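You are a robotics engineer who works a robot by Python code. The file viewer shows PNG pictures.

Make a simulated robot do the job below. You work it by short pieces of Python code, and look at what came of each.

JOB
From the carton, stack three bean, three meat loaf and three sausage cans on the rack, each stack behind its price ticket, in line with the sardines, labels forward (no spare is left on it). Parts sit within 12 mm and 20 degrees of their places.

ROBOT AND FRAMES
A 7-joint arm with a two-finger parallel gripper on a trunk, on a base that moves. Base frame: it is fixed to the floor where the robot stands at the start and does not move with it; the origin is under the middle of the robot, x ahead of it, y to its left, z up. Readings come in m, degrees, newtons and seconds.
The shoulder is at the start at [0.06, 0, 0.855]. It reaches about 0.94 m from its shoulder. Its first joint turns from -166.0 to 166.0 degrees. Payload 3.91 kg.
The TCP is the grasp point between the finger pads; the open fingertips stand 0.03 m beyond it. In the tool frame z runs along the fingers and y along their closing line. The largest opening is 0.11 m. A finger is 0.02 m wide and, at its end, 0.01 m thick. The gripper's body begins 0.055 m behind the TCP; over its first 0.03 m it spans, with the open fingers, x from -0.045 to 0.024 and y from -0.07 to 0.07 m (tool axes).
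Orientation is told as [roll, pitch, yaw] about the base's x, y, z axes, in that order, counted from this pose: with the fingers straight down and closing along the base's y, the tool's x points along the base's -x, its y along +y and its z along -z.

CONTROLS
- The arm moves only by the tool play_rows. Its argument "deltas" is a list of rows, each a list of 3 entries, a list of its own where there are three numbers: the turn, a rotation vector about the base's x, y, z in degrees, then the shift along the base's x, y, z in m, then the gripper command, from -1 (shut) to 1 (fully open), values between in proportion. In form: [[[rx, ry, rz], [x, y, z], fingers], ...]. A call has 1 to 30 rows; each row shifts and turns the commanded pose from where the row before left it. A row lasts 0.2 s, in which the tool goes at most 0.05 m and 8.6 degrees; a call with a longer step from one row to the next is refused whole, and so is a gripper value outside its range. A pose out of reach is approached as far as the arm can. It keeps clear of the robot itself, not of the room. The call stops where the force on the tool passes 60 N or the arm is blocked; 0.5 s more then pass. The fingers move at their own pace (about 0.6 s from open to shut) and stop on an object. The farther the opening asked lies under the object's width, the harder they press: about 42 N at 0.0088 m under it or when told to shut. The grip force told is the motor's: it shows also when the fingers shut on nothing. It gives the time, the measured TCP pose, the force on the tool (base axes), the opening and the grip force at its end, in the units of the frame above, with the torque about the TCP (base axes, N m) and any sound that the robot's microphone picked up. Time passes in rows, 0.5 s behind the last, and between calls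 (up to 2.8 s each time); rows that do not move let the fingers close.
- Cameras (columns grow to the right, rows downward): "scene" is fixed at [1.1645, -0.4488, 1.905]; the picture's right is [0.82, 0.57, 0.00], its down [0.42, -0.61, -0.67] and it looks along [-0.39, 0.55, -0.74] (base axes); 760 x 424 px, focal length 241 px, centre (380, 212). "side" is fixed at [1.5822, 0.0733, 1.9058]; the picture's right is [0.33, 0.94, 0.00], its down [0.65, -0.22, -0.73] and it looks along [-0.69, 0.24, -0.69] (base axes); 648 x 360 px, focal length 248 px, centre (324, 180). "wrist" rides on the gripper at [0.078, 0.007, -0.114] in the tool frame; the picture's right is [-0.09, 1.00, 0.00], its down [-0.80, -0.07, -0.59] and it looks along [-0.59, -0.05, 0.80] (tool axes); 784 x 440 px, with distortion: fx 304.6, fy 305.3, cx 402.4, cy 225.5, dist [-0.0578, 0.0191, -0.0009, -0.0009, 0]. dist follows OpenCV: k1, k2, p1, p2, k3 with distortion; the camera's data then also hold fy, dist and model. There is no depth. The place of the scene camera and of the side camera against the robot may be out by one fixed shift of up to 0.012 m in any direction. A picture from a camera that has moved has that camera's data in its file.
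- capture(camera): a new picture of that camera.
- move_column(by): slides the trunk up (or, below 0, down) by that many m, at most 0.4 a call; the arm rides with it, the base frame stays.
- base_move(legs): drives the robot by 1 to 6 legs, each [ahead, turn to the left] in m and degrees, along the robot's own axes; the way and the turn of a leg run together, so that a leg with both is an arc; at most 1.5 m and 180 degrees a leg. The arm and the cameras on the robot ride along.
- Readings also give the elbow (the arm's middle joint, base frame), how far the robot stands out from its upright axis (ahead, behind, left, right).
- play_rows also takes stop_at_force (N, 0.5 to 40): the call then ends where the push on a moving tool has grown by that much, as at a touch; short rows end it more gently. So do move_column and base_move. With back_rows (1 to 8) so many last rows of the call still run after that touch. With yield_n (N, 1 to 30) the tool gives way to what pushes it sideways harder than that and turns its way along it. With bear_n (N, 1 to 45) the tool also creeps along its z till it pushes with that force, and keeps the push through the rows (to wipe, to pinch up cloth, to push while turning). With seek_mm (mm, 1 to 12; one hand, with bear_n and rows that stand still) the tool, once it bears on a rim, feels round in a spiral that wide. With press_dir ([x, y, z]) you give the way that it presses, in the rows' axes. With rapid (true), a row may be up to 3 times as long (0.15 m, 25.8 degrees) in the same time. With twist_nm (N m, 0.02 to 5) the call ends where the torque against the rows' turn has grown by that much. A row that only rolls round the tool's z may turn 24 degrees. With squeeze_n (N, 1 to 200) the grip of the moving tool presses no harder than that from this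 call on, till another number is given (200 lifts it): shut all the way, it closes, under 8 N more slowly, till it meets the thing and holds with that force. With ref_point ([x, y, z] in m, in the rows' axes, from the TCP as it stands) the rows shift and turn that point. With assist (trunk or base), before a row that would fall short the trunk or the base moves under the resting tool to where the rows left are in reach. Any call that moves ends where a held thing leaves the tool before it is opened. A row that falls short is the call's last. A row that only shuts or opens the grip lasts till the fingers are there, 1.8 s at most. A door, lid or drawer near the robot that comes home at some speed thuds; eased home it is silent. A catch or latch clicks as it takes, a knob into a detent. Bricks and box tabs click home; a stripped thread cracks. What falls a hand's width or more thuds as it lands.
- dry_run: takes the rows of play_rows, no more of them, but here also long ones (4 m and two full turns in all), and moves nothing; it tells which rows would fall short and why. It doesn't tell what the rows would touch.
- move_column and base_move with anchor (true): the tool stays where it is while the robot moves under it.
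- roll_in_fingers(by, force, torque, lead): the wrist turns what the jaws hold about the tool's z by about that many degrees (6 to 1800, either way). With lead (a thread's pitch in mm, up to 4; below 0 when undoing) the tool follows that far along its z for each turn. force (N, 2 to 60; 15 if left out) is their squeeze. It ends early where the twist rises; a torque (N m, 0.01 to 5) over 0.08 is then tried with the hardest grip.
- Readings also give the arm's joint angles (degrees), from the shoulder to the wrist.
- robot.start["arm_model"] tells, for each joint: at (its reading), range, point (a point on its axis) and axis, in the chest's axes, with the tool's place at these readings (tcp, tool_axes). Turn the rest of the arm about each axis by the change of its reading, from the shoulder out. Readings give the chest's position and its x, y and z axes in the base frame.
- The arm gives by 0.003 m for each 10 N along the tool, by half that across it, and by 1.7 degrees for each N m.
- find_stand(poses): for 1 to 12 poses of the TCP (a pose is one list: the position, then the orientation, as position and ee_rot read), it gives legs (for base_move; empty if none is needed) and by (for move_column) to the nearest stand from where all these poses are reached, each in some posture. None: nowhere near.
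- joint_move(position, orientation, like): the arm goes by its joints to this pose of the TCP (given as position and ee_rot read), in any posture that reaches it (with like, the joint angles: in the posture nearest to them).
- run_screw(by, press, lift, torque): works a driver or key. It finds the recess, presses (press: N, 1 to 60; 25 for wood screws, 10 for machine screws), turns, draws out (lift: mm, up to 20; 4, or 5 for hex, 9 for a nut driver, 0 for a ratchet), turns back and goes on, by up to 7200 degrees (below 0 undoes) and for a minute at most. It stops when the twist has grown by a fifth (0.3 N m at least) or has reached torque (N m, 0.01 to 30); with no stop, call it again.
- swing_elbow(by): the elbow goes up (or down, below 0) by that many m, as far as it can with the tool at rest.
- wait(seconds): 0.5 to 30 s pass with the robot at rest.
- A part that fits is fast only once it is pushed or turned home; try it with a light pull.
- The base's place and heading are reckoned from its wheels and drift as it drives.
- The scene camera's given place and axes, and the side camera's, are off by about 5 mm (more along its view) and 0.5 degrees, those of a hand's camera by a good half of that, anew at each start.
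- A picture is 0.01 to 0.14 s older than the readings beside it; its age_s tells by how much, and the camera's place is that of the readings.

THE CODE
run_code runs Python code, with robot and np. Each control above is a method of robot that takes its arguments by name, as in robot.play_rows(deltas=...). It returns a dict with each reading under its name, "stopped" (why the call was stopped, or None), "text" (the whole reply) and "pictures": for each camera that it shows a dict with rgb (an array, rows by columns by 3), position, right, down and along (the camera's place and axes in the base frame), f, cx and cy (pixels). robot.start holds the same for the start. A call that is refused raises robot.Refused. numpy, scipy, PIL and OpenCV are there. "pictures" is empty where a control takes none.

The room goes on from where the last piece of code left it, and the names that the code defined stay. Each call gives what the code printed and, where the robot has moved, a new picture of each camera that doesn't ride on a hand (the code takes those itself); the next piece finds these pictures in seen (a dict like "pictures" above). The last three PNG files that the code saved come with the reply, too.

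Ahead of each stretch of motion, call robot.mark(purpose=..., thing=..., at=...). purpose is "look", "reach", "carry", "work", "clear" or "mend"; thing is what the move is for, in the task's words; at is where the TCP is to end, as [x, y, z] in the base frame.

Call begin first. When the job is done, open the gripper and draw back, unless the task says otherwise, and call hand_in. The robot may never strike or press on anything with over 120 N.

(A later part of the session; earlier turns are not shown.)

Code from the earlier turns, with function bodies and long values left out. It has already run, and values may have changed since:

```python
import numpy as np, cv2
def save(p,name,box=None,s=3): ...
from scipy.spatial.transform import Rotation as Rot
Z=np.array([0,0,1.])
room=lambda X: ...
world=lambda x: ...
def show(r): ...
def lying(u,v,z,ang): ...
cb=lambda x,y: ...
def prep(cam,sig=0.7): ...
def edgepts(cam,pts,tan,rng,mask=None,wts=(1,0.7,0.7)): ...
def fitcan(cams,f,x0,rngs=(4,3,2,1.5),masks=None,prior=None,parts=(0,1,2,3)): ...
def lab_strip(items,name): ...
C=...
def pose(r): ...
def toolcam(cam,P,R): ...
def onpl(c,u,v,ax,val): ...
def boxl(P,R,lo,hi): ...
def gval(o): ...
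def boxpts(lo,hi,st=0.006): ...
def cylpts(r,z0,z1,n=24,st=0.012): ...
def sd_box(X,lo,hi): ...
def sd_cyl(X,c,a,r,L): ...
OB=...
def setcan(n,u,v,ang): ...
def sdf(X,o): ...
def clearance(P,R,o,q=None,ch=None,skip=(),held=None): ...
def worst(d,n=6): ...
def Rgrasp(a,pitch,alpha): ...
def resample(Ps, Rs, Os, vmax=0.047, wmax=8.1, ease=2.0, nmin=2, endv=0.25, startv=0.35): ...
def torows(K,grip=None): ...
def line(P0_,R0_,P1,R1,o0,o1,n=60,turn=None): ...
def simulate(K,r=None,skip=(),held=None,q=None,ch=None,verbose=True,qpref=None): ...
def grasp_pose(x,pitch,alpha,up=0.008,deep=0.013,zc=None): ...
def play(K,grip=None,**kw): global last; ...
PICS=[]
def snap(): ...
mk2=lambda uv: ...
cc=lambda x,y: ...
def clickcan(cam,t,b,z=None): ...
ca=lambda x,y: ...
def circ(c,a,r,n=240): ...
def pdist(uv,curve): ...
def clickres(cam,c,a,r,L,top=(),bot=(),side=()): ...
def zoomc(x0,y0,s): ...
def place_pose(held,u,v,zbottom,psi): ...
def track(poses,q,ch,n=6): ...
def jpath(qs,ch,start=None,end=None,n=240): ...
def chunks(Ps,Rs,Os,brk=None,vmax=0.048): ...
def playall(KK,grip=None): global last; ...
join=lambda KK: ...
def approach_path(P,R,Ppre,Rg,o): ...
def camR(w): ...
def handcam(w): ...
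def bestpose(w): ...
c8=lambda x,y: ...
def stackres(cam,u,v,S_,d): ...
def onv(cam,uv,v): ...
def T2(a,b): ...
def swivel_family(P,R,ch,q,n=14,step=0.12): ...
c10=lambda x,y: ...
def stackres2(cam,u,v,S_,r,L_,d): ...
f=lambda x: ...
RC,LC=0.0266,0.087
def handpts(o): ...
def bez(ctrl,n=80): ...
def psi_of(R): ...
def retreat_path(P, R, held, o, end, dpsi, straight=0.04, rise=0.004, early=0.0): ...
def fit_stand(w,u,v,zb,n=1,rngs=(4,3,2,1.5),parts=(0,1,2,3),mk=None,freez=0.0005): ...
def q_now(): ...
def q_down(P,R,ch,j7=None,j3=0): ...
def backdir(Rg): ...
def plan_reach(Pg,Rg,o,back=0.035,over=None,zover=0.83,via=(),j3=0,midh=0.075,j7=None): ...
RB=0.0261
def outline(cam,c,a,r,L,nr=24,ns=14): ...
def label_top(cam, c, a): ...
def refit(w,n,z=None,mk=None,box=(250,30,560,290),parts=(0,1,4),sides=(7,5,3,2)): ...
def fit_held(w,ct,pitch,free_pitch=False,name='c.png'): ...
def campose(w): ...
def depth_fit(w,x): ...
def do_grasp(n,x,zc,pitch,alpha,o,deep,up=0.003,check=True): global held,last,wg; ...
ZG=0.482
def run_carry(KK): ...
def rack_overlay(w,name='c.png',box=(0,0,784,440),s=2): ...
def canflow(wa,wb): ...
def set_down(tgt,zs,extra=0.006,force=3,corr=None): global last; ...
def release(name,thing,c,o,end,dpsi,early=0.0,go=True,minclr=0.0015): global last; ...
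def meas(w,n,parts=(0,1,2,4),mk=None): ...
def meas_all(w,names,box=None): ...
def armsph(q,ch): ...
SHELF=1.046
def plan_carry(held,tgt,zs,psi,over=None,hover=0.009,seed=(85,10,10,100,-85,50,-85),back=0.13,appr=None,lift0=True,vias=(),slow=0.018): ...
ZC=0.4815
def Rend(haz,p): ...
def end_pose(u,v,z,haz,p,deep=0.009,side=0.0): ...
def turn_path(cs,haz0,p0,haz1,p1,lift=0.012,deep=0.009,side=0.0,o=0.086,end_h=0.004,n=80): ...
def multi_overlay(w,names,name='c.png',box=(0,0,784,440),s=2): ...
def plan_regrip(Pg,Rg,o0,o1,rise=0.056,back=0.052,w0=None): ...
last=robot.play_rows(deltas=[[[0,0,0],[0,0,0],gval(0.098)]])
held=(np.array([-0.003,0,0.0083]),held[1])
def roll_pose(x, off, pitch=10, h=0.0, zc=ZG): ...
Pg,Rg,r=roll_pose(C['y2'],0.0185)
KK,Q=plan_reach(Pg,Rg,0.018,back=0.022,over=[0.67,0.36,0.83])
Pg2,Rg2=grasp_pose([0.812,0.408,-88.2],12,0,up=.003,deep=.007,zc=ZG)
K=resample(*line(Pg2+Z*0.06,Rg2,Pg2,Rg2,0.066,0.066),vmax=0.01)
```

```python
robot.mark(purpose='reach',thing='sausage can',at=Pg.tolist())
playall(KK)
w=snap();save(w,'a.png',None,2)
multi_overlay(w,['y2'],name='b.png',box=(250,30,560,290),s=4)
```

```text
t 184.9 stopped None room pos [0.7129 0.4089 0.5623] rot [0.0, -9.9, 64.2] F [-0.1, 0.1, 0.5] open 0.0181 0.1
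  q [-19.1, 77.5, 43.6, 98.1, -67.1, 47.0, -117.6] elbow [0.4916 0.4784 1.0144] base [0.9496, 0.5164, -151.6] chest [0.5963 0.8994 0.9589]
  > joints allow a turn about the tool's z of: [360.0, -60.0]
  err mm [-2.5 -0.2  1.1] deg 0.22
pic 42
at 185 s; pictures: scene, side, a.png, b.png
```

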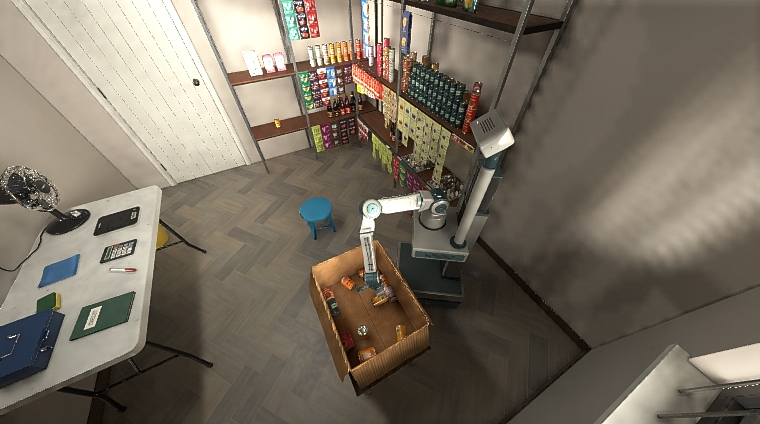

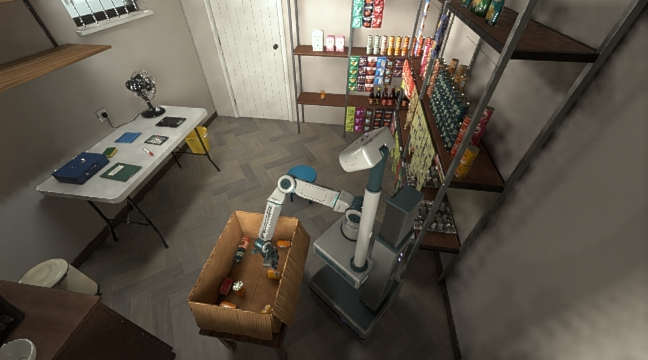

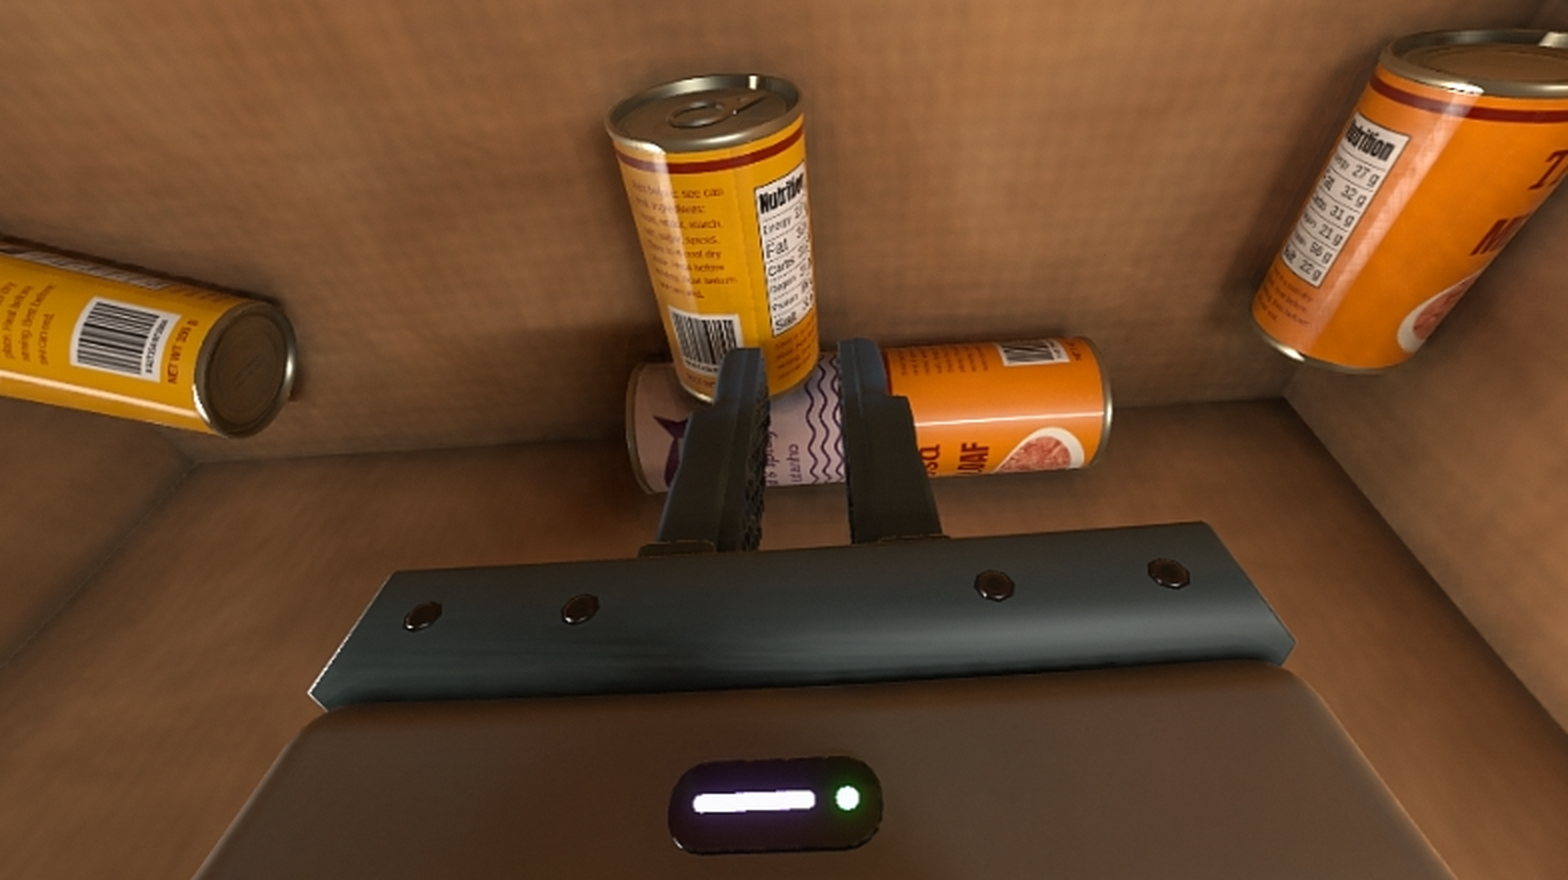

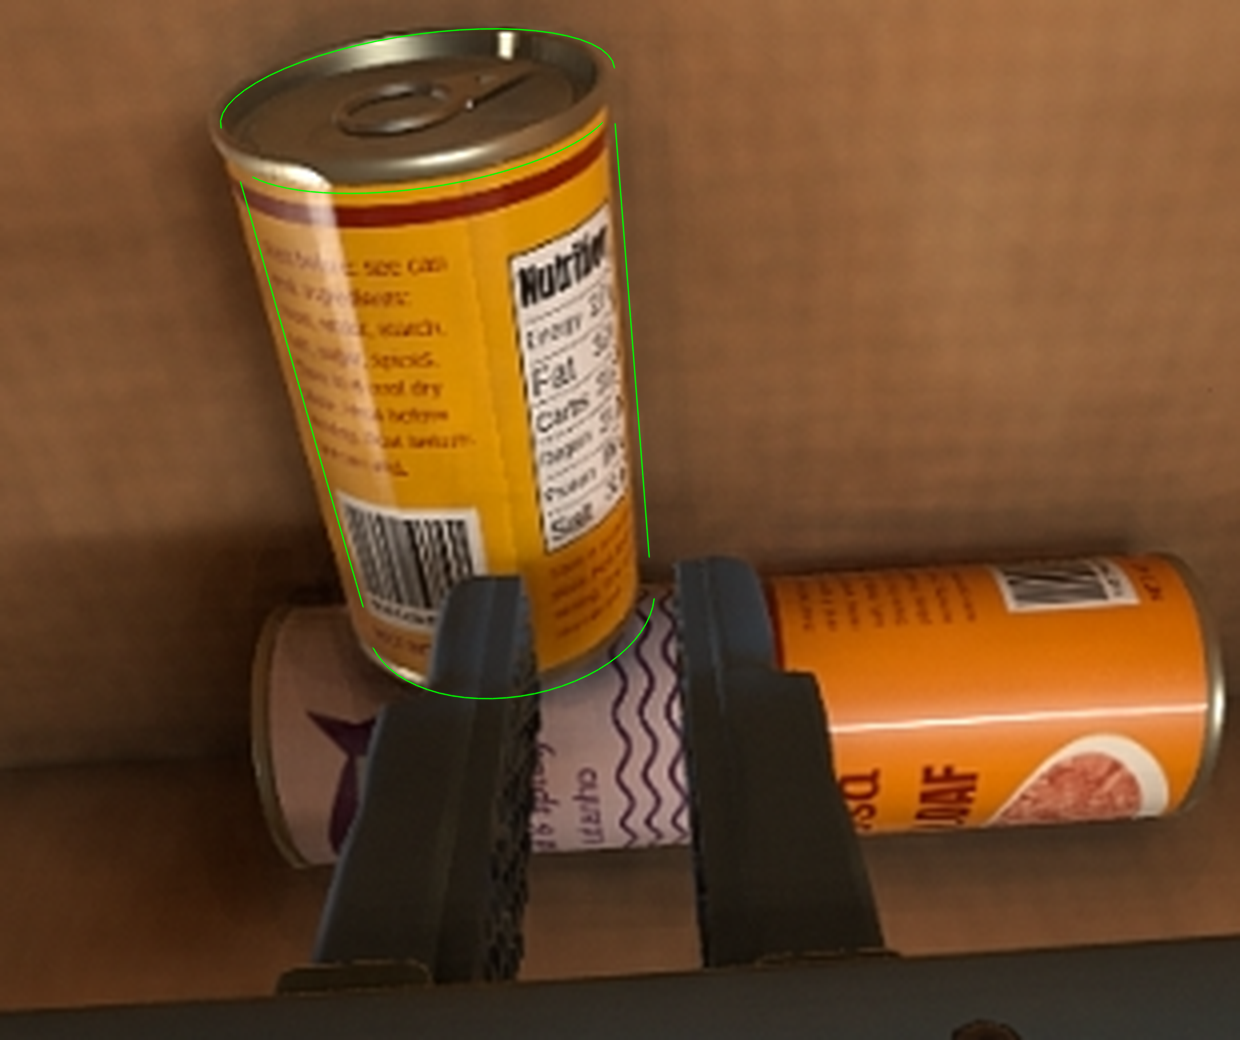

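```python
mk=lambda uv:uv[:,1]<172
x=refit(w,'y2',z=ZC,mk=mk)
f=lambda y:(*lying(y[0],y[1],y[3],y[2]),RB,LC)
y,e=fitcan([w],f,[*x,ZC+0.001],prior=np.array([.004,.004,3,.003]),rngs=(1.5,1.5),parts=(0,1,2,4),masks=[mk]);print('free z',y,round(e,2))
print('campose',room(campose(w)[0]),'pose',room(pose(last)[0]))
```

```text
y2 was [  0.734   0.406 -88.2  ] now [  0.7359   0.4051 -89.2873] 0.29
free z [  0.7361   0.4058 -89.2219   0.4802] 0.37
campose [0.7134 0.4081 0.5612] pose [0.7129 0.4089 0.5623]
at 185 s; pictures: c.png
```

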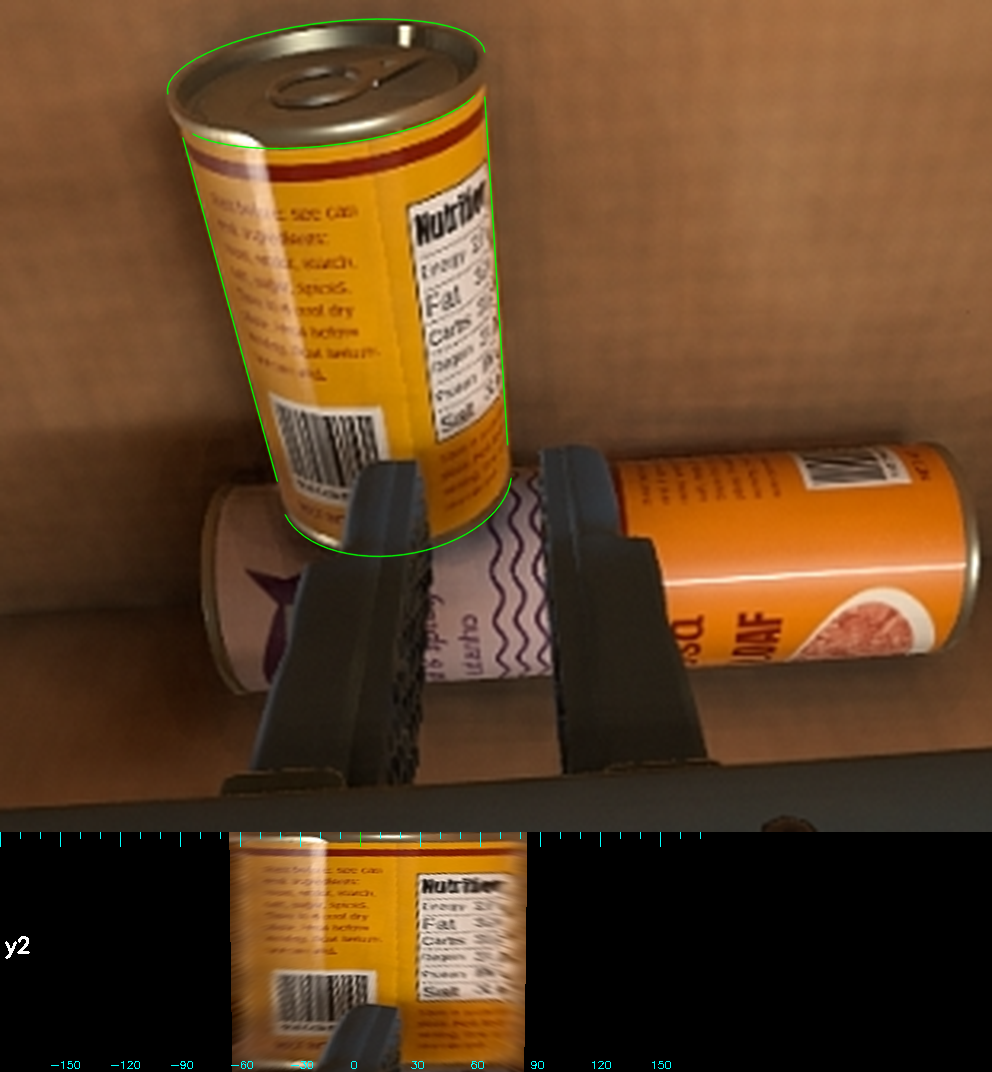

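```python
C['y2']=np.array([0.736,0.4053,-89.3]);setcan('y2',*C['y2'])
Pg,Rg,r=roll_pose(C['y2'],0.019,zc=0.4812)
P,R=campose(w)
d=Pg-P;dr=np.degrees(Rot.from_matrix(Rg@R.T).as_rotvec());print(room(d),dr)
dxy=d*[1,1,0];h=-d[2]
rows=[[(dr/2).tolist(),(dxy/2-Z*0.005).tolist(),gval(0.018)]]*2+[[[0,0,0],[0,0,-0.004],gval(0.018)]]*int(np.ceil((h-0.010+0.004)/0.004))
robot.mark(purpose='work',thing='sausage can',at=(Pg+r*0.079).tolist())
last=robot.play_rows(deltas=rows,stop_at_force=3);show(last)
print(last['text'])
w1=snap();print('campose',room(campose(w1)[0]))
assert last['stopped'] and 1.5<last['ft_force'][2]<20
def stroke(r,L,n=13):
    global last
    wt=np.ones(n);wt[0]=wt[-1]=0.4;wt[1]=wt[-2]=0.8;wt/=wt.sum()
    rows=[[[0,0,0],(r*L*k).tolist(),gval(0.018)] for k in wt]
    try: last=robot.play_rows(deltas=rows,bear_n=8,press_dir=[0,0,-1])
    except robot.Refused as e:
        print('refused',e);last=robot.play_rows(deltas=rows,bear_n=8)
    show(last);print(last['text'])
stroke(r,0.079)
w=snap();save(w1,'a.png',(200,0,600,290),3);save(w,'b.png',None,2)
```

```text
[ 0.0035  0.0006 -0.0228] [ 0.0283  0.0339 -1.2149]
t 186.8 stopped stopped in row 7: the force on the tool changed by as much as was asked; the commanded pose now lies on the row's line, as far along as the tool got room pos [0.7182 0.408  0.5375] rot [-0.1, -9.9, 63.2] F [-0.6, -0.8, 2.1] open 0.0181 0.0
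  q [-20.0, 80.2, 42.9, 95.8, -68.6, 46.4, -116.3] elbow [0.4992 0.477  0.9929] base [0.9496, 0.5164, -151.6] chest [0.5959 0.8992 0.9572]
  > joints allow a turn about the tool's z of: [360.0, -60.0]
  > stopped in row 7: the force on the tool changed by as much as was asked; the commanded pose now lies on the row's line, as far along as the tool got
time: 186.8
position: [0.8256, 0.026, 0.5375]
ee_rot: [-0.1, -9.9, 63.2]
ft_force: [-0.6, -0.8, 2.1]
moment: [0.0, 0.02, -0.01]
opening: 0.0181
gripper_force: 0.0
joint angles: [-20.0, 80.2, 42.9, 95.8, -68.6, 46.4, -116.3]
elbow: [0.664, 0.1891, 0.9929]
joints allow a turn about the tool's z of: [360.0, -60.0]
trunk travel left (down, up): [-0.402, 0.208]
robot x, y, heading: [0.9496, 0.5164, -151.6]
stands out: [0.481, 0.257, 0.447, 0.258]
chest position: [0.9465, 0.5175, 0.9572]
chest axes: [[-0.8805, -0.474, 0.0], [0.474, -0.8805, -0.0002], [0.0, -0.0001, 1.0]]
stopped in row 7: the force on the tool changed by as much as was asked; the commanded pose now lies on the row's line, as far along as the tool got
pic 43
campose [0.7171 0.4077 0.5389]
t 189.8 stopped None room pos [0.7972 0.4091 0.5375] rot [0.3, -10.0, 63.0] F [1.4, 0.2, 7.1] open 0.018 0.1
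  q [-29.3, 82.5, 44.9, 89.1, -65.7, 49.0, -112.8] elbow [0.5588 0.4693 0.982 ] base [0.9496, 0.5164, -151.6] chest [0.5959 0.8996 0.9573]
  > joints allow a turn about the tool's z of: [360.0, -60.0]
time: 189.8
position: [0.896, -0.0099, 0.5375]
ee_rot: [0.3, -10.0, 63.0]
ft_force: [1.4, 0.2, 7.1]
moment: [0.1, 0.12, -0.02]
opening: 0.018
gripper_force: 0.1
joint angles: [-29.3, 82.5, 44.9, 89.1, -65.7, 49.0, -112.8]
elbow: [0.7132, 0.1545, 0.982]
joints allow a turn about the tool's z of: [360.0, -60.0]
trunk travel left (down, up): [-0.402, 0.208]
robot x, y, heading: [0.9496, 0.5164, -151.6]
stands out: [0.455, 0.257, 0.515, 0.258]
chest position: [0.9467, 0.5178, 0.9573]
chest axes: [[-0.8804, -0.4742, 0.0003], [0.4742, -0.8804, 0.0001], [0.0003, 0.0002, 1.0]]
pic 44
at 190 s; pictures: scene, side, a.png, b.png
```

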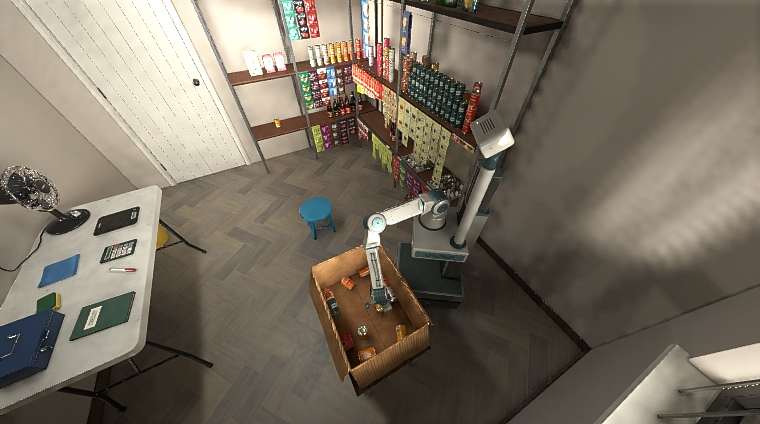

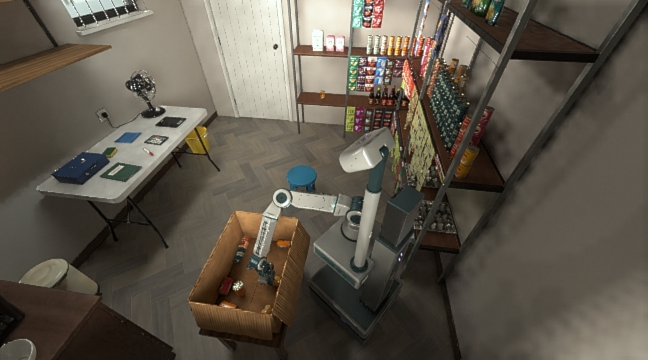

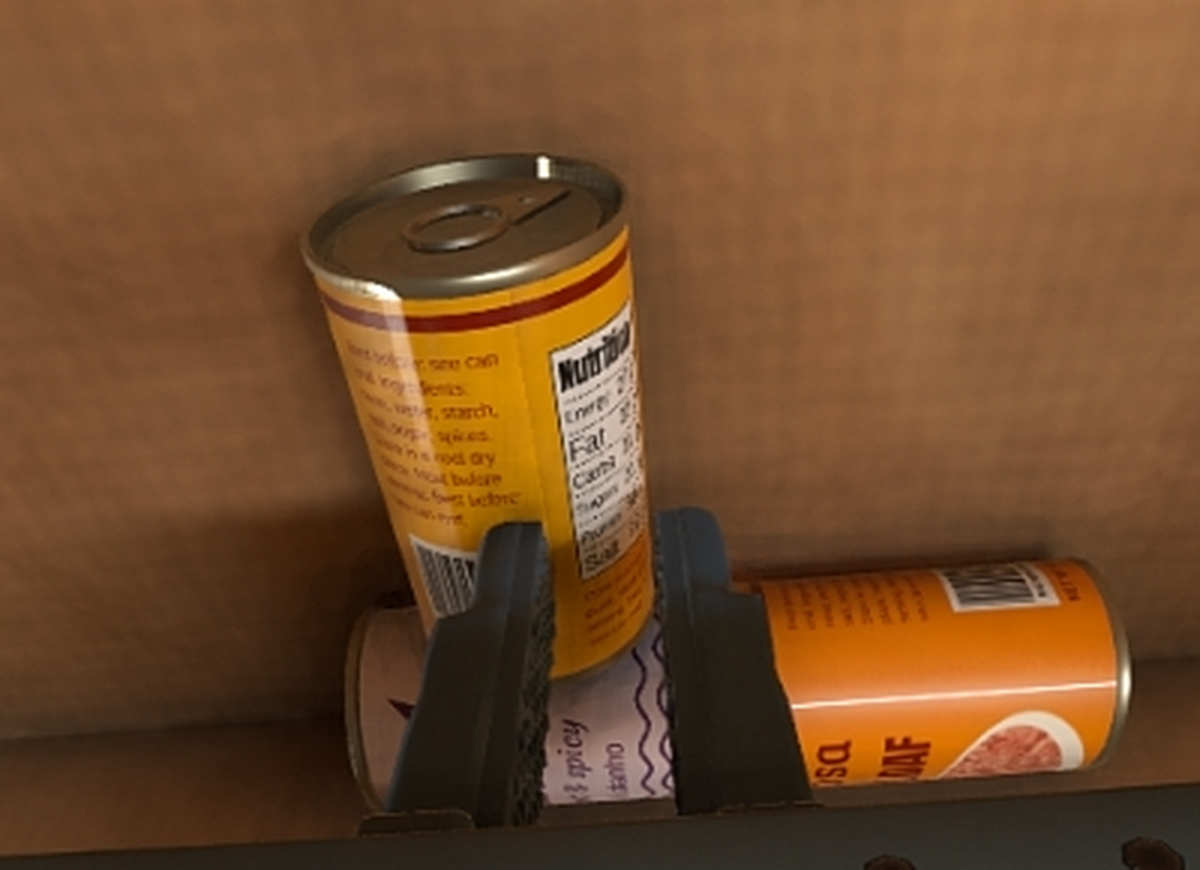

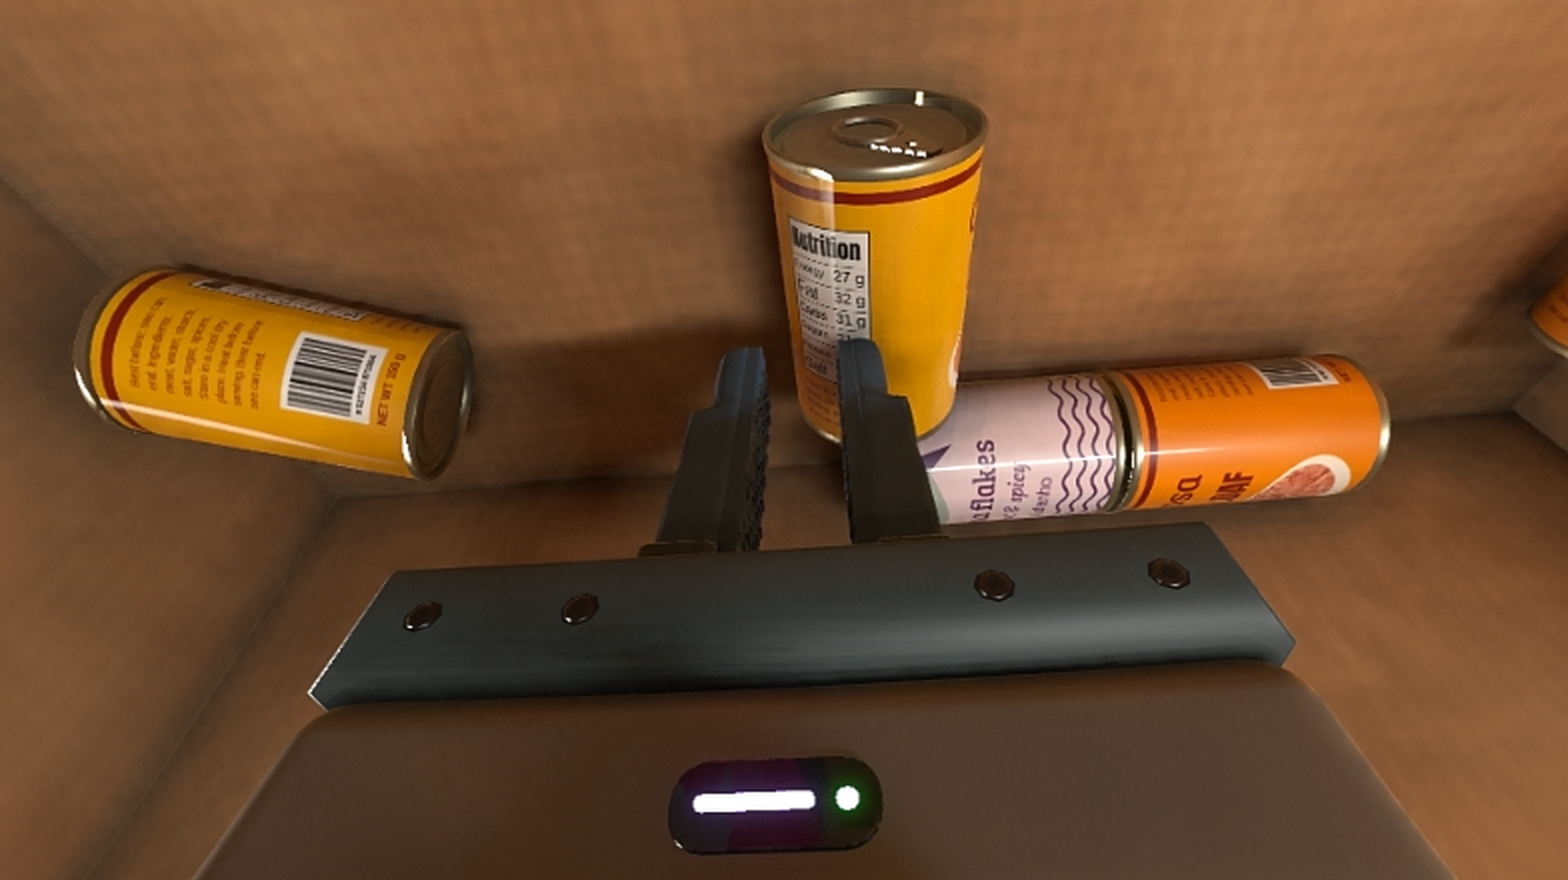

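```python
C['y2']=np.array([0.7755,0.4055,-89.3])
x=refit(w,'y2',z=ZC,mk=mk)
print('campose',room(campose(w)[0]))
```

```text
y2 was [  0.7755   0.4055 -89.3   ] now [  0.7751   0.4065 -89.2646] 0.17
campose [0.7971 0.4089 0.5379]
at 190 s; pictures: c.png
```

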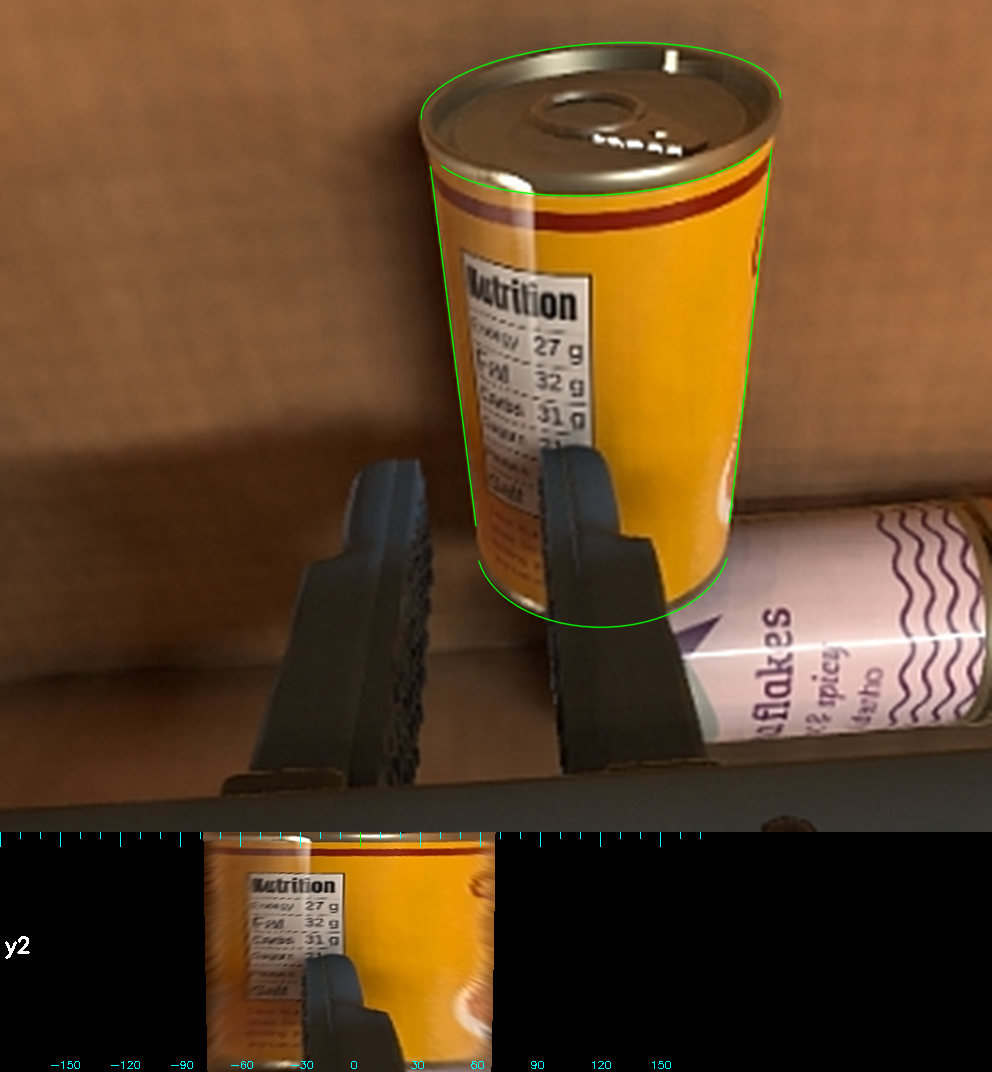

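```python
C['y2']=x.copy();setcan('y2',*x)
r=roll_pose(x,0.019)[2];back=0.041
robot.mark(purpose='work',thing='sausage can',at=(pose(last)[0]+r*(0.079-back)).tolist())
prof=[(0,0.004),(0.002,0.005),(0.010,0.002),(0.015,0),(0.011,-0.002),(0.003,-0.004),(0,-0.004)]
rows=[[[0,0,0],(-r*a+Z*b).tolist(),gval(0.018)] for a,b in prof]
last=robot.play_rows(deltas=rows);show(last)
w1=snap();print('campose',room(campose(w1)[0]))
x1=refit(w1,'y2',z=ZC,mk=mk)
off=(world([x1[0],x1[1],0])-campose(w1)[0])@r;print('off',off)
assert 0.014<off<0.024 and 1.5<last['ft_force'][2]<16
stroke(r,0.079)
w=snap();C['y2']=x1+[0.0395,0.0005,0];x=refit(w,'y2',z=ZC,mk=mk)
```

```text
t 191.6 stopped None room pos [0.7546 0.4089 0.5381] rot [0.0, -10.0, 63.1] F [-0.4, 0.5, 2.4] open 0.018 0.0
  q [-24.6, 81.0, 43.4, 92.9, -66.7, 47.0, -114.9] elbow [0.5252 0.4704 0.9868] base [0.9496, 0.5164, -151.6] chest [0.5958 0.8994 0.9574]
  > joints allow a turn about the tool's z of: [360.0, -60.0]
pic 45
campose [0.7541 0.4068 0.538 ]
y2 was [  0.7751   0.4065 -89.2646] now [  0.777    0.4059 -89.2271] 0.24
off 0.022926978243385174
t 194.6 stopped None room pos [0.8343 0.4093 0.5389] rot [0.1, -10.0, 63.0] F [1.7, 1.9, 6.9] open 0.018 0.0
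  q [-33.8, 83.6, 45.6, 84.8, -63.6, 50.1, -112.5] elbow [0.5877 0.4684 0.9722] base [0.9497, 0.5164, -151.6] chest [0.5958 0.8996 0.9573]
  > joints allow a turn about the tool's z of: [360.0, -60.0]
time: 194.6
position: [0.9289, -0.0271, 0.5389]
ee_rot: [0.1, -10.0, 63.0]
ft_force: [1.7, 1.9, 6.9]
moment: [0.1, 0.03, -0.05]
opening: 0.018
gripper_force: 0.0
joint angles: [-33.8, 83.6, 45.6, 84.8, -63.6, 50.1, -112.5]
elbow: [0.7383, 0.1403, 0.9722]
joints allow a turn about the tool's z of: [360.0, -60.0]
trunk travel left (down, up): [-0.402, 0.208]
robot x, y, heading: [0.9497, 0.5164, -151.6]
stands out: [0.44, 0.257, 0.545, 0.258]
chest position: [0.9466, 0.5179, 0.9573]
chest axes: [[-0.8804, -0.4743, 0.0003], [0.4743, -0.8804, 0.0001], [0.0002, 0.0003, 1.0]]
pic 46
y2 was [  0.8165   0.4064 -89.2271] now [  0.8172   0.4074 -89.3931] 0.31
at 195 s; pictures: scene, side, c.png
```

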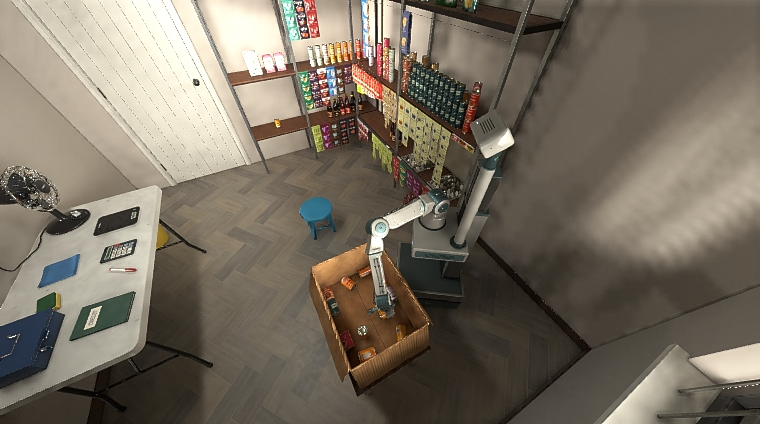

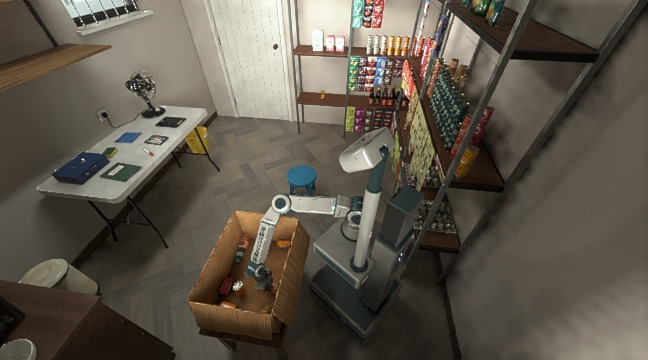

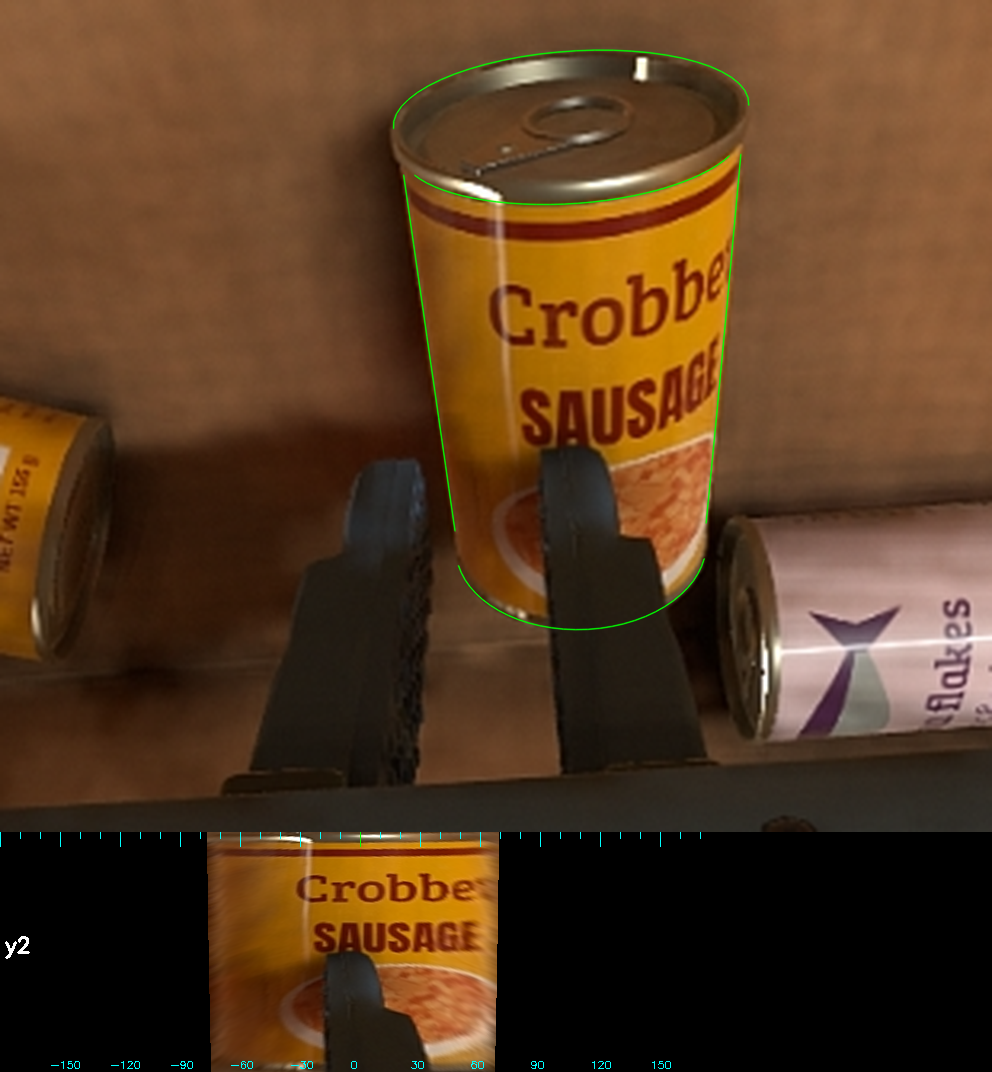

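```python
C['y2']=x.copy();setcan('y2',*x)
Pg,Rg=grasp_pose(C['y2'],12,-2,up=.003,deep=.007,zc=ZG)
P,R=campose(w);Ppre=Pg+backdir(Rg)*0.058
print(room(Ppre),room(P))
d=Ppre-P;dr=np.degrees(Rot.from_matrix(Rg@R.T).as_rotvec())
robot.mark(purpose='reach',thing='sausage can',at=Pg.tolist())
dz=d[2]+0.002;dxy=d*[1,1,0]
rows=[[[0,0,0],[0,0,0.005],gval(0.018)],[(dr*0.25).tolist(),(dxy*0.2+Z*(dz-0.005)*0.8).tolist(),gval(0.03)],[(dr*0.45).tolist(),(dxy*0.5+Z*(dz-0.005)*0.2).tolist(),gval(0.066)],[(dr*0.3).tolist(),(dxy*0.3).tolist(),gval(0.066)]]
print(dz,room(dxy))
assert dz>0.008
last=robot.play_rows(deltas=rows);show(last)
w=snap();x=refit(w,'y2',z=ZC);y=depth_fit(w,x)
```

```text
[0.8195 0.403  0.5468] [0.8345 0.4086 0.5387]
0.010117847413457557 [-0.015  -0.0057  0.    ]
t 195.7 stopped None room pos [0.8187 0.4018 0.5464] rot [1.8, -11.7, 62.3] F [0.4, -0.2, -0.2] open 0.0659 0.0
  q [-32.6, 83.2, 45.8, 84.0, -61.6, 53.3, -114.8] elbow [0.5815 0.4714 0.9725] base [0.9496, 0.5164, -151.6] chest [0.5959 0.8991 0.9573]
  > joints allow a turn about the tool's z of: [360.0, -60.0]
pic 47
y2 was [  0.8172   0.4074 -89.3931] now [  0.8177   0.4065 -89.4043] 0.21
free z [  0.8178   0.4069 -89.2805   0.4812] 0.36
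at 196 s; pictures: scene, side, c.png
```

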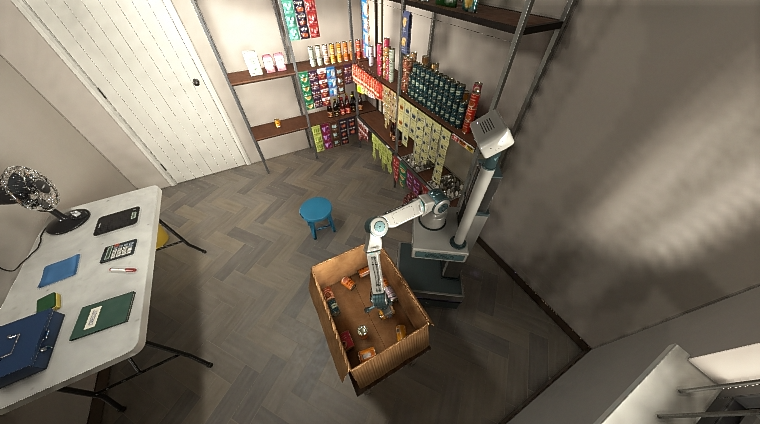

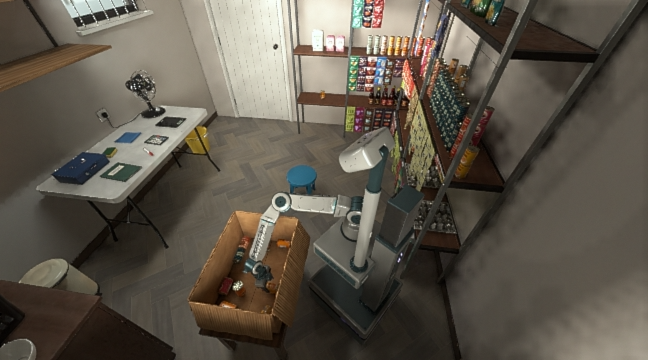

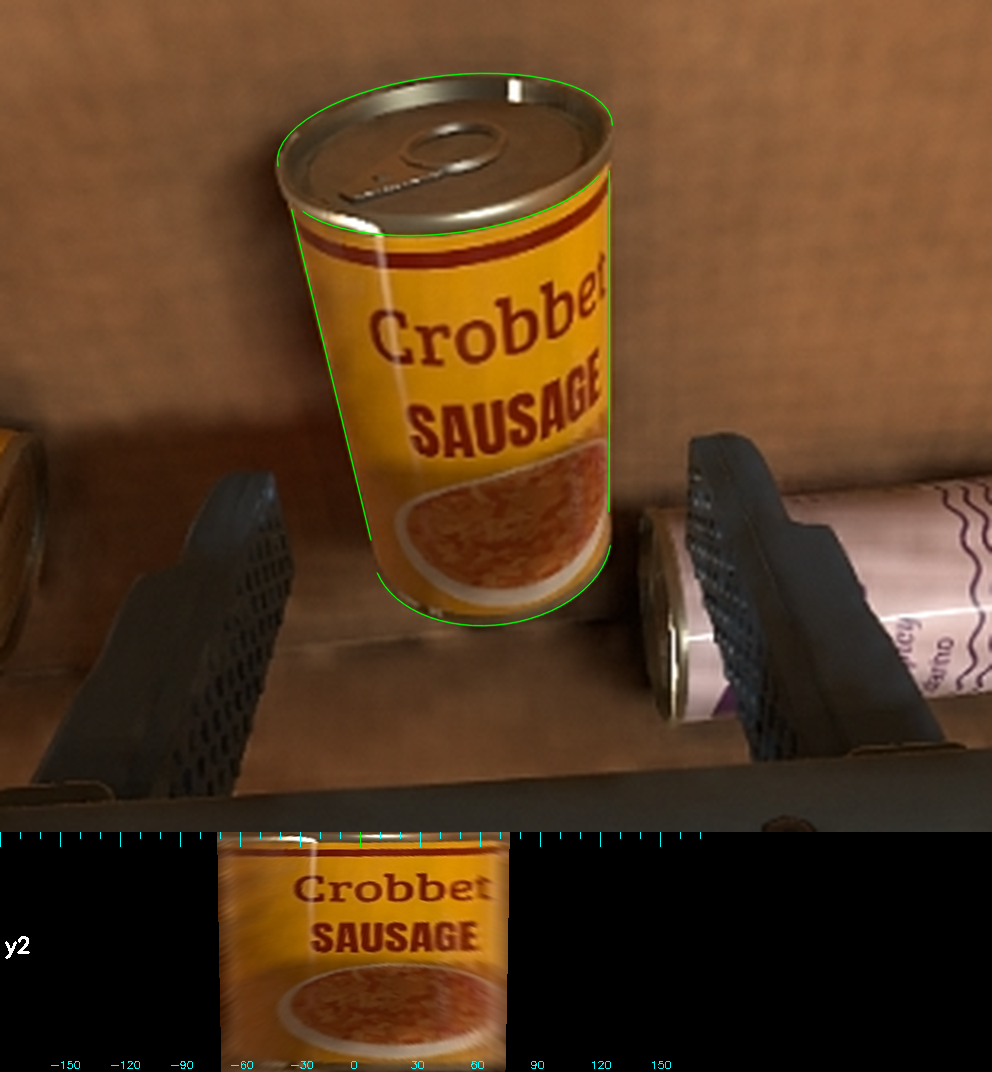

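```python
do_grasp('y2',y[:3],(y[3]+ZG)/2,12,-2,0.066,0.0065,up=0.003)
OB['Y2']=('c',np.array([0.3260,1.3460,1.1771]),Z,RC,LC)
tgt=(0.3250,1.3465);zs=SHELF+2*LC
for psi in (-22,-25):
    KK,Q=plan_carry(held,tgt,zs,psi,over=[0.74,0.36,0.82])
```

```text
rows 5 ik err 0.0 q end [ -35.   90.   44.   77.  -63.   51. -117.] max step [1. 2. 1. 2. 1. 1. 1.] 
   clear [('floor/fing', 1), ('y2/fing', 6), ('y2/rail', 29), ('oU/cam', 37), ('lav/fing', 39), ('y2/box', 42), ('y4/fing', 49), ('y4/rail', 57)]
t 197.1 stopped None room pos [0.8191 0.4044 0.4884] rot [1.8, -12.2, 62.3] F [0.0, -0.4, -0.4] open 0.0659 0.1
  q [-34.8, 89.7, 43.4, 77.8, -62.7, 51.1, -116.9] elbow [0.5957 0.4706 0.9301] base [0.9496, 0.5164, -151.6] chest [0.5959 0.8992 0.9573]
  > joints allow a turn about the tool's z of: [360.0, -60.0]
t 198.1 stopped None room pos [0.8194 0.4042 0.4881] rot [1.9, -12.2, 62.4] F [0.1, 0.4, 0.5] open 0.0521 42.3
  q [-34.9, 89.8, 43.4, 77.7, -62.7, 51.1, -116.9] elbow [0.5957 0.4706 0.9301] base [0.9496, 0.5164, -151.6] chest [0.5959 0.8992 0.9573]
  > mean force: [0.01, 0.16, 0.44]
  > joints allow a turn about the tool's z of: [360.0, -60.0]
pic 48
held [-0.0027 -0.0006  0.0072 12.2015] before [-0.001   0.0018  0.007 ] 0.43
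[18, 30] break at [0.4532 0.3962 1.0128]
rows 48 ik err 0.0 q end [ 90.   8. -12.  90. -78.  65. -87.] max step [4. 4. 3. 3. 3. 5. 3.] 
   clear [('floor/can', 0), ('floor/fing', 2), ('Y2/can', 9), ('post/rail', 11), ('lav/can', 17), ('post/fing', 28), ('oU/cam', 38), ('lav/fing', 38)]
rows 2 ik err 0.0 q end [ 90.   8. -12.  92. -79.  65. -85.] max step [0. 0. 0. 1. 0. 0. 1.] 
   clear [('post/rail', 11), ('post/fing', 25), ('Y2/fing', 32), ('R3/rail', 45), ('Y2/box', 49), ('Y2/rail', 52), ('post/box', 53), ('post/j7', 56)]
[18, 30] break at [0.4403 0.3963 1.0152]
rows 48 ik err 0.0 q end [ 90.   9. -11.  88. -78.  69. -87.] max step [4. 5. 3. 3. 3. 4. 3.] 
   clear [('floor/can', 0), ('floor/fing', 2), ('Y2/can', 9), ('post/rail', 15), ('lav/can', 17), ('post/fing', 30), ('oU/cam', 38), ('lav/fing', 38)]
rows 2 ik err 0.0 q end [ 90.   9. -11.  90. -78.  68. -85.] max step [0. 0. 0. 1. 0. 0. 1.] 
   clear [('post/rail', 15), ('post/fing', 27), ('Y2/fing', 32), ('R3/rail', 42), ('Y2/box', 49), ('Y2/rail', 52), ('R2/rail', 54), ('post/box', 57)]
at 198 s; pictures: scene, side, c.png
```

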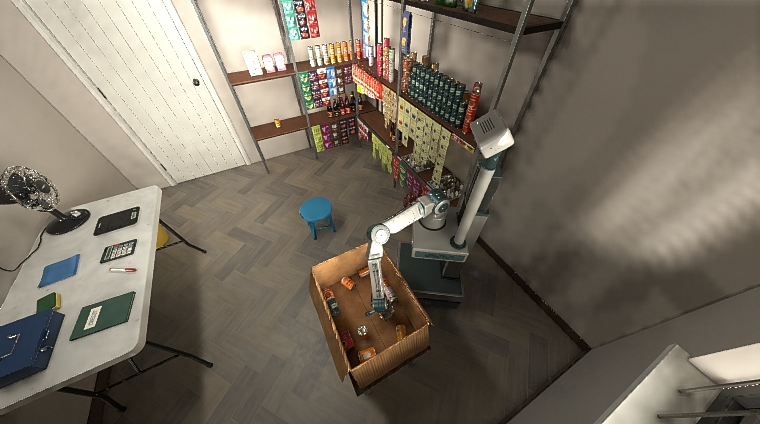

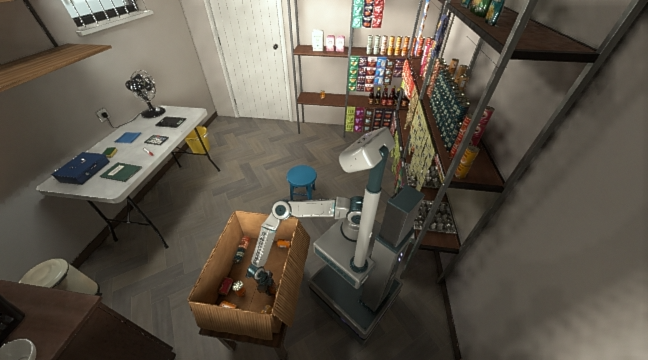

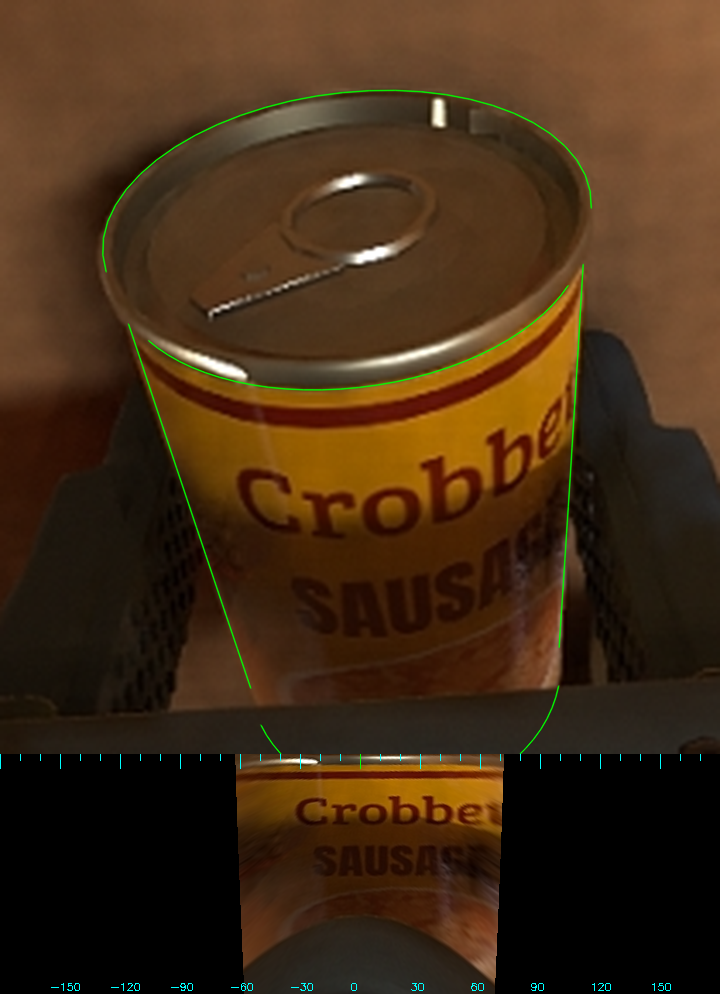

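```python
psi=-24
KK,Q=plan_carry(held,tgt,zs,psi,over=[0.74,0.36,0.82])
robot.mark(purpose='carry',thing='sausage can',at=place_pose(held,*tgt,zs,psi)[0].tolist())
w=run_carry(KK)
rack_overlay(w)
```

```text
[18, 30] break at [0.4417 0.3975 1.0158]
rows 48 ik err 0.0 q end [ 90.   9. -11.  89. -78.  68. -87.] max step [4. 5. 3. 3. 3. 4. 3.] 
   clear [('floor/can', 0), ('floor/fing', 2), ('Y2/can', 9), ('post/rail', 14), ('lav/can', 17), ('post/fing', 29), ('oU/cam', 38), ('lav/fing', 38)]
rows 2 ik err 0.0 q end [ 90.   9. -12.  90. -79.  67. -85.] max step [0. 0. 0. 1. 0. 0. 1.] 
   clear [('post/rail', 14), ('post/fing', 26), ('Y2/fing', 32), ('R3/rail', 43), ('Y2/box', 49), ('Y2/rail', 52), ('R2/rail', 55), ('post/box', 56)]
t 202.3 stopped None room pos [0.4424 0.3963 1.0163] rot [26.4, -4.7, 28.1] F [-0.1, 1.0, -2.2] open 0.0521 42.4
  q [11.5, 33.2, 58.6, 89.2, -42.0, 97.7, -128.9] elbow [0.4258 0.6697 1.2652] base [0.9496, 0.5164, -151.6] chest [0.5957 0.8991 0.9573]
  > joints allow a turn about the tool's z of: [320.0, -50.0]
  err mm [ 0.7 -1.2  0.5] deg 0.5
pic 49
[(0.0, 0.0, 0.93), (0.0, 0.0, 0.86)]
t 208.8 stopped None room pos [0.3235 1.3425 1.2763] rot [-0.3, 77.7, -142.2] F [-0.1, 0.1, -2.0] open 0.0521 41.5
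  q [90.5, 8.6, -11.0, 88.7, -78.0, 67.6, -87.1] elbow [0.4896 0.906  1.3242] base [0.9496, 0.5164, -151.6] chest [0.5958 0.8995 0.9567]
  > joints allow a turn about the tool's z of: [260.0, -80.0]
  err mm [ 1.1  2.  -0.3] deg 0.16
pic 50
[(0.0, 0.0, 0.97), (0.0, 0.0, 0.93)]
can centre [0.3257 1.3484 1.273 ] axis [0.0013 0.0001 1.    ]
at 209 s; pictures: scene, side, c.png
```

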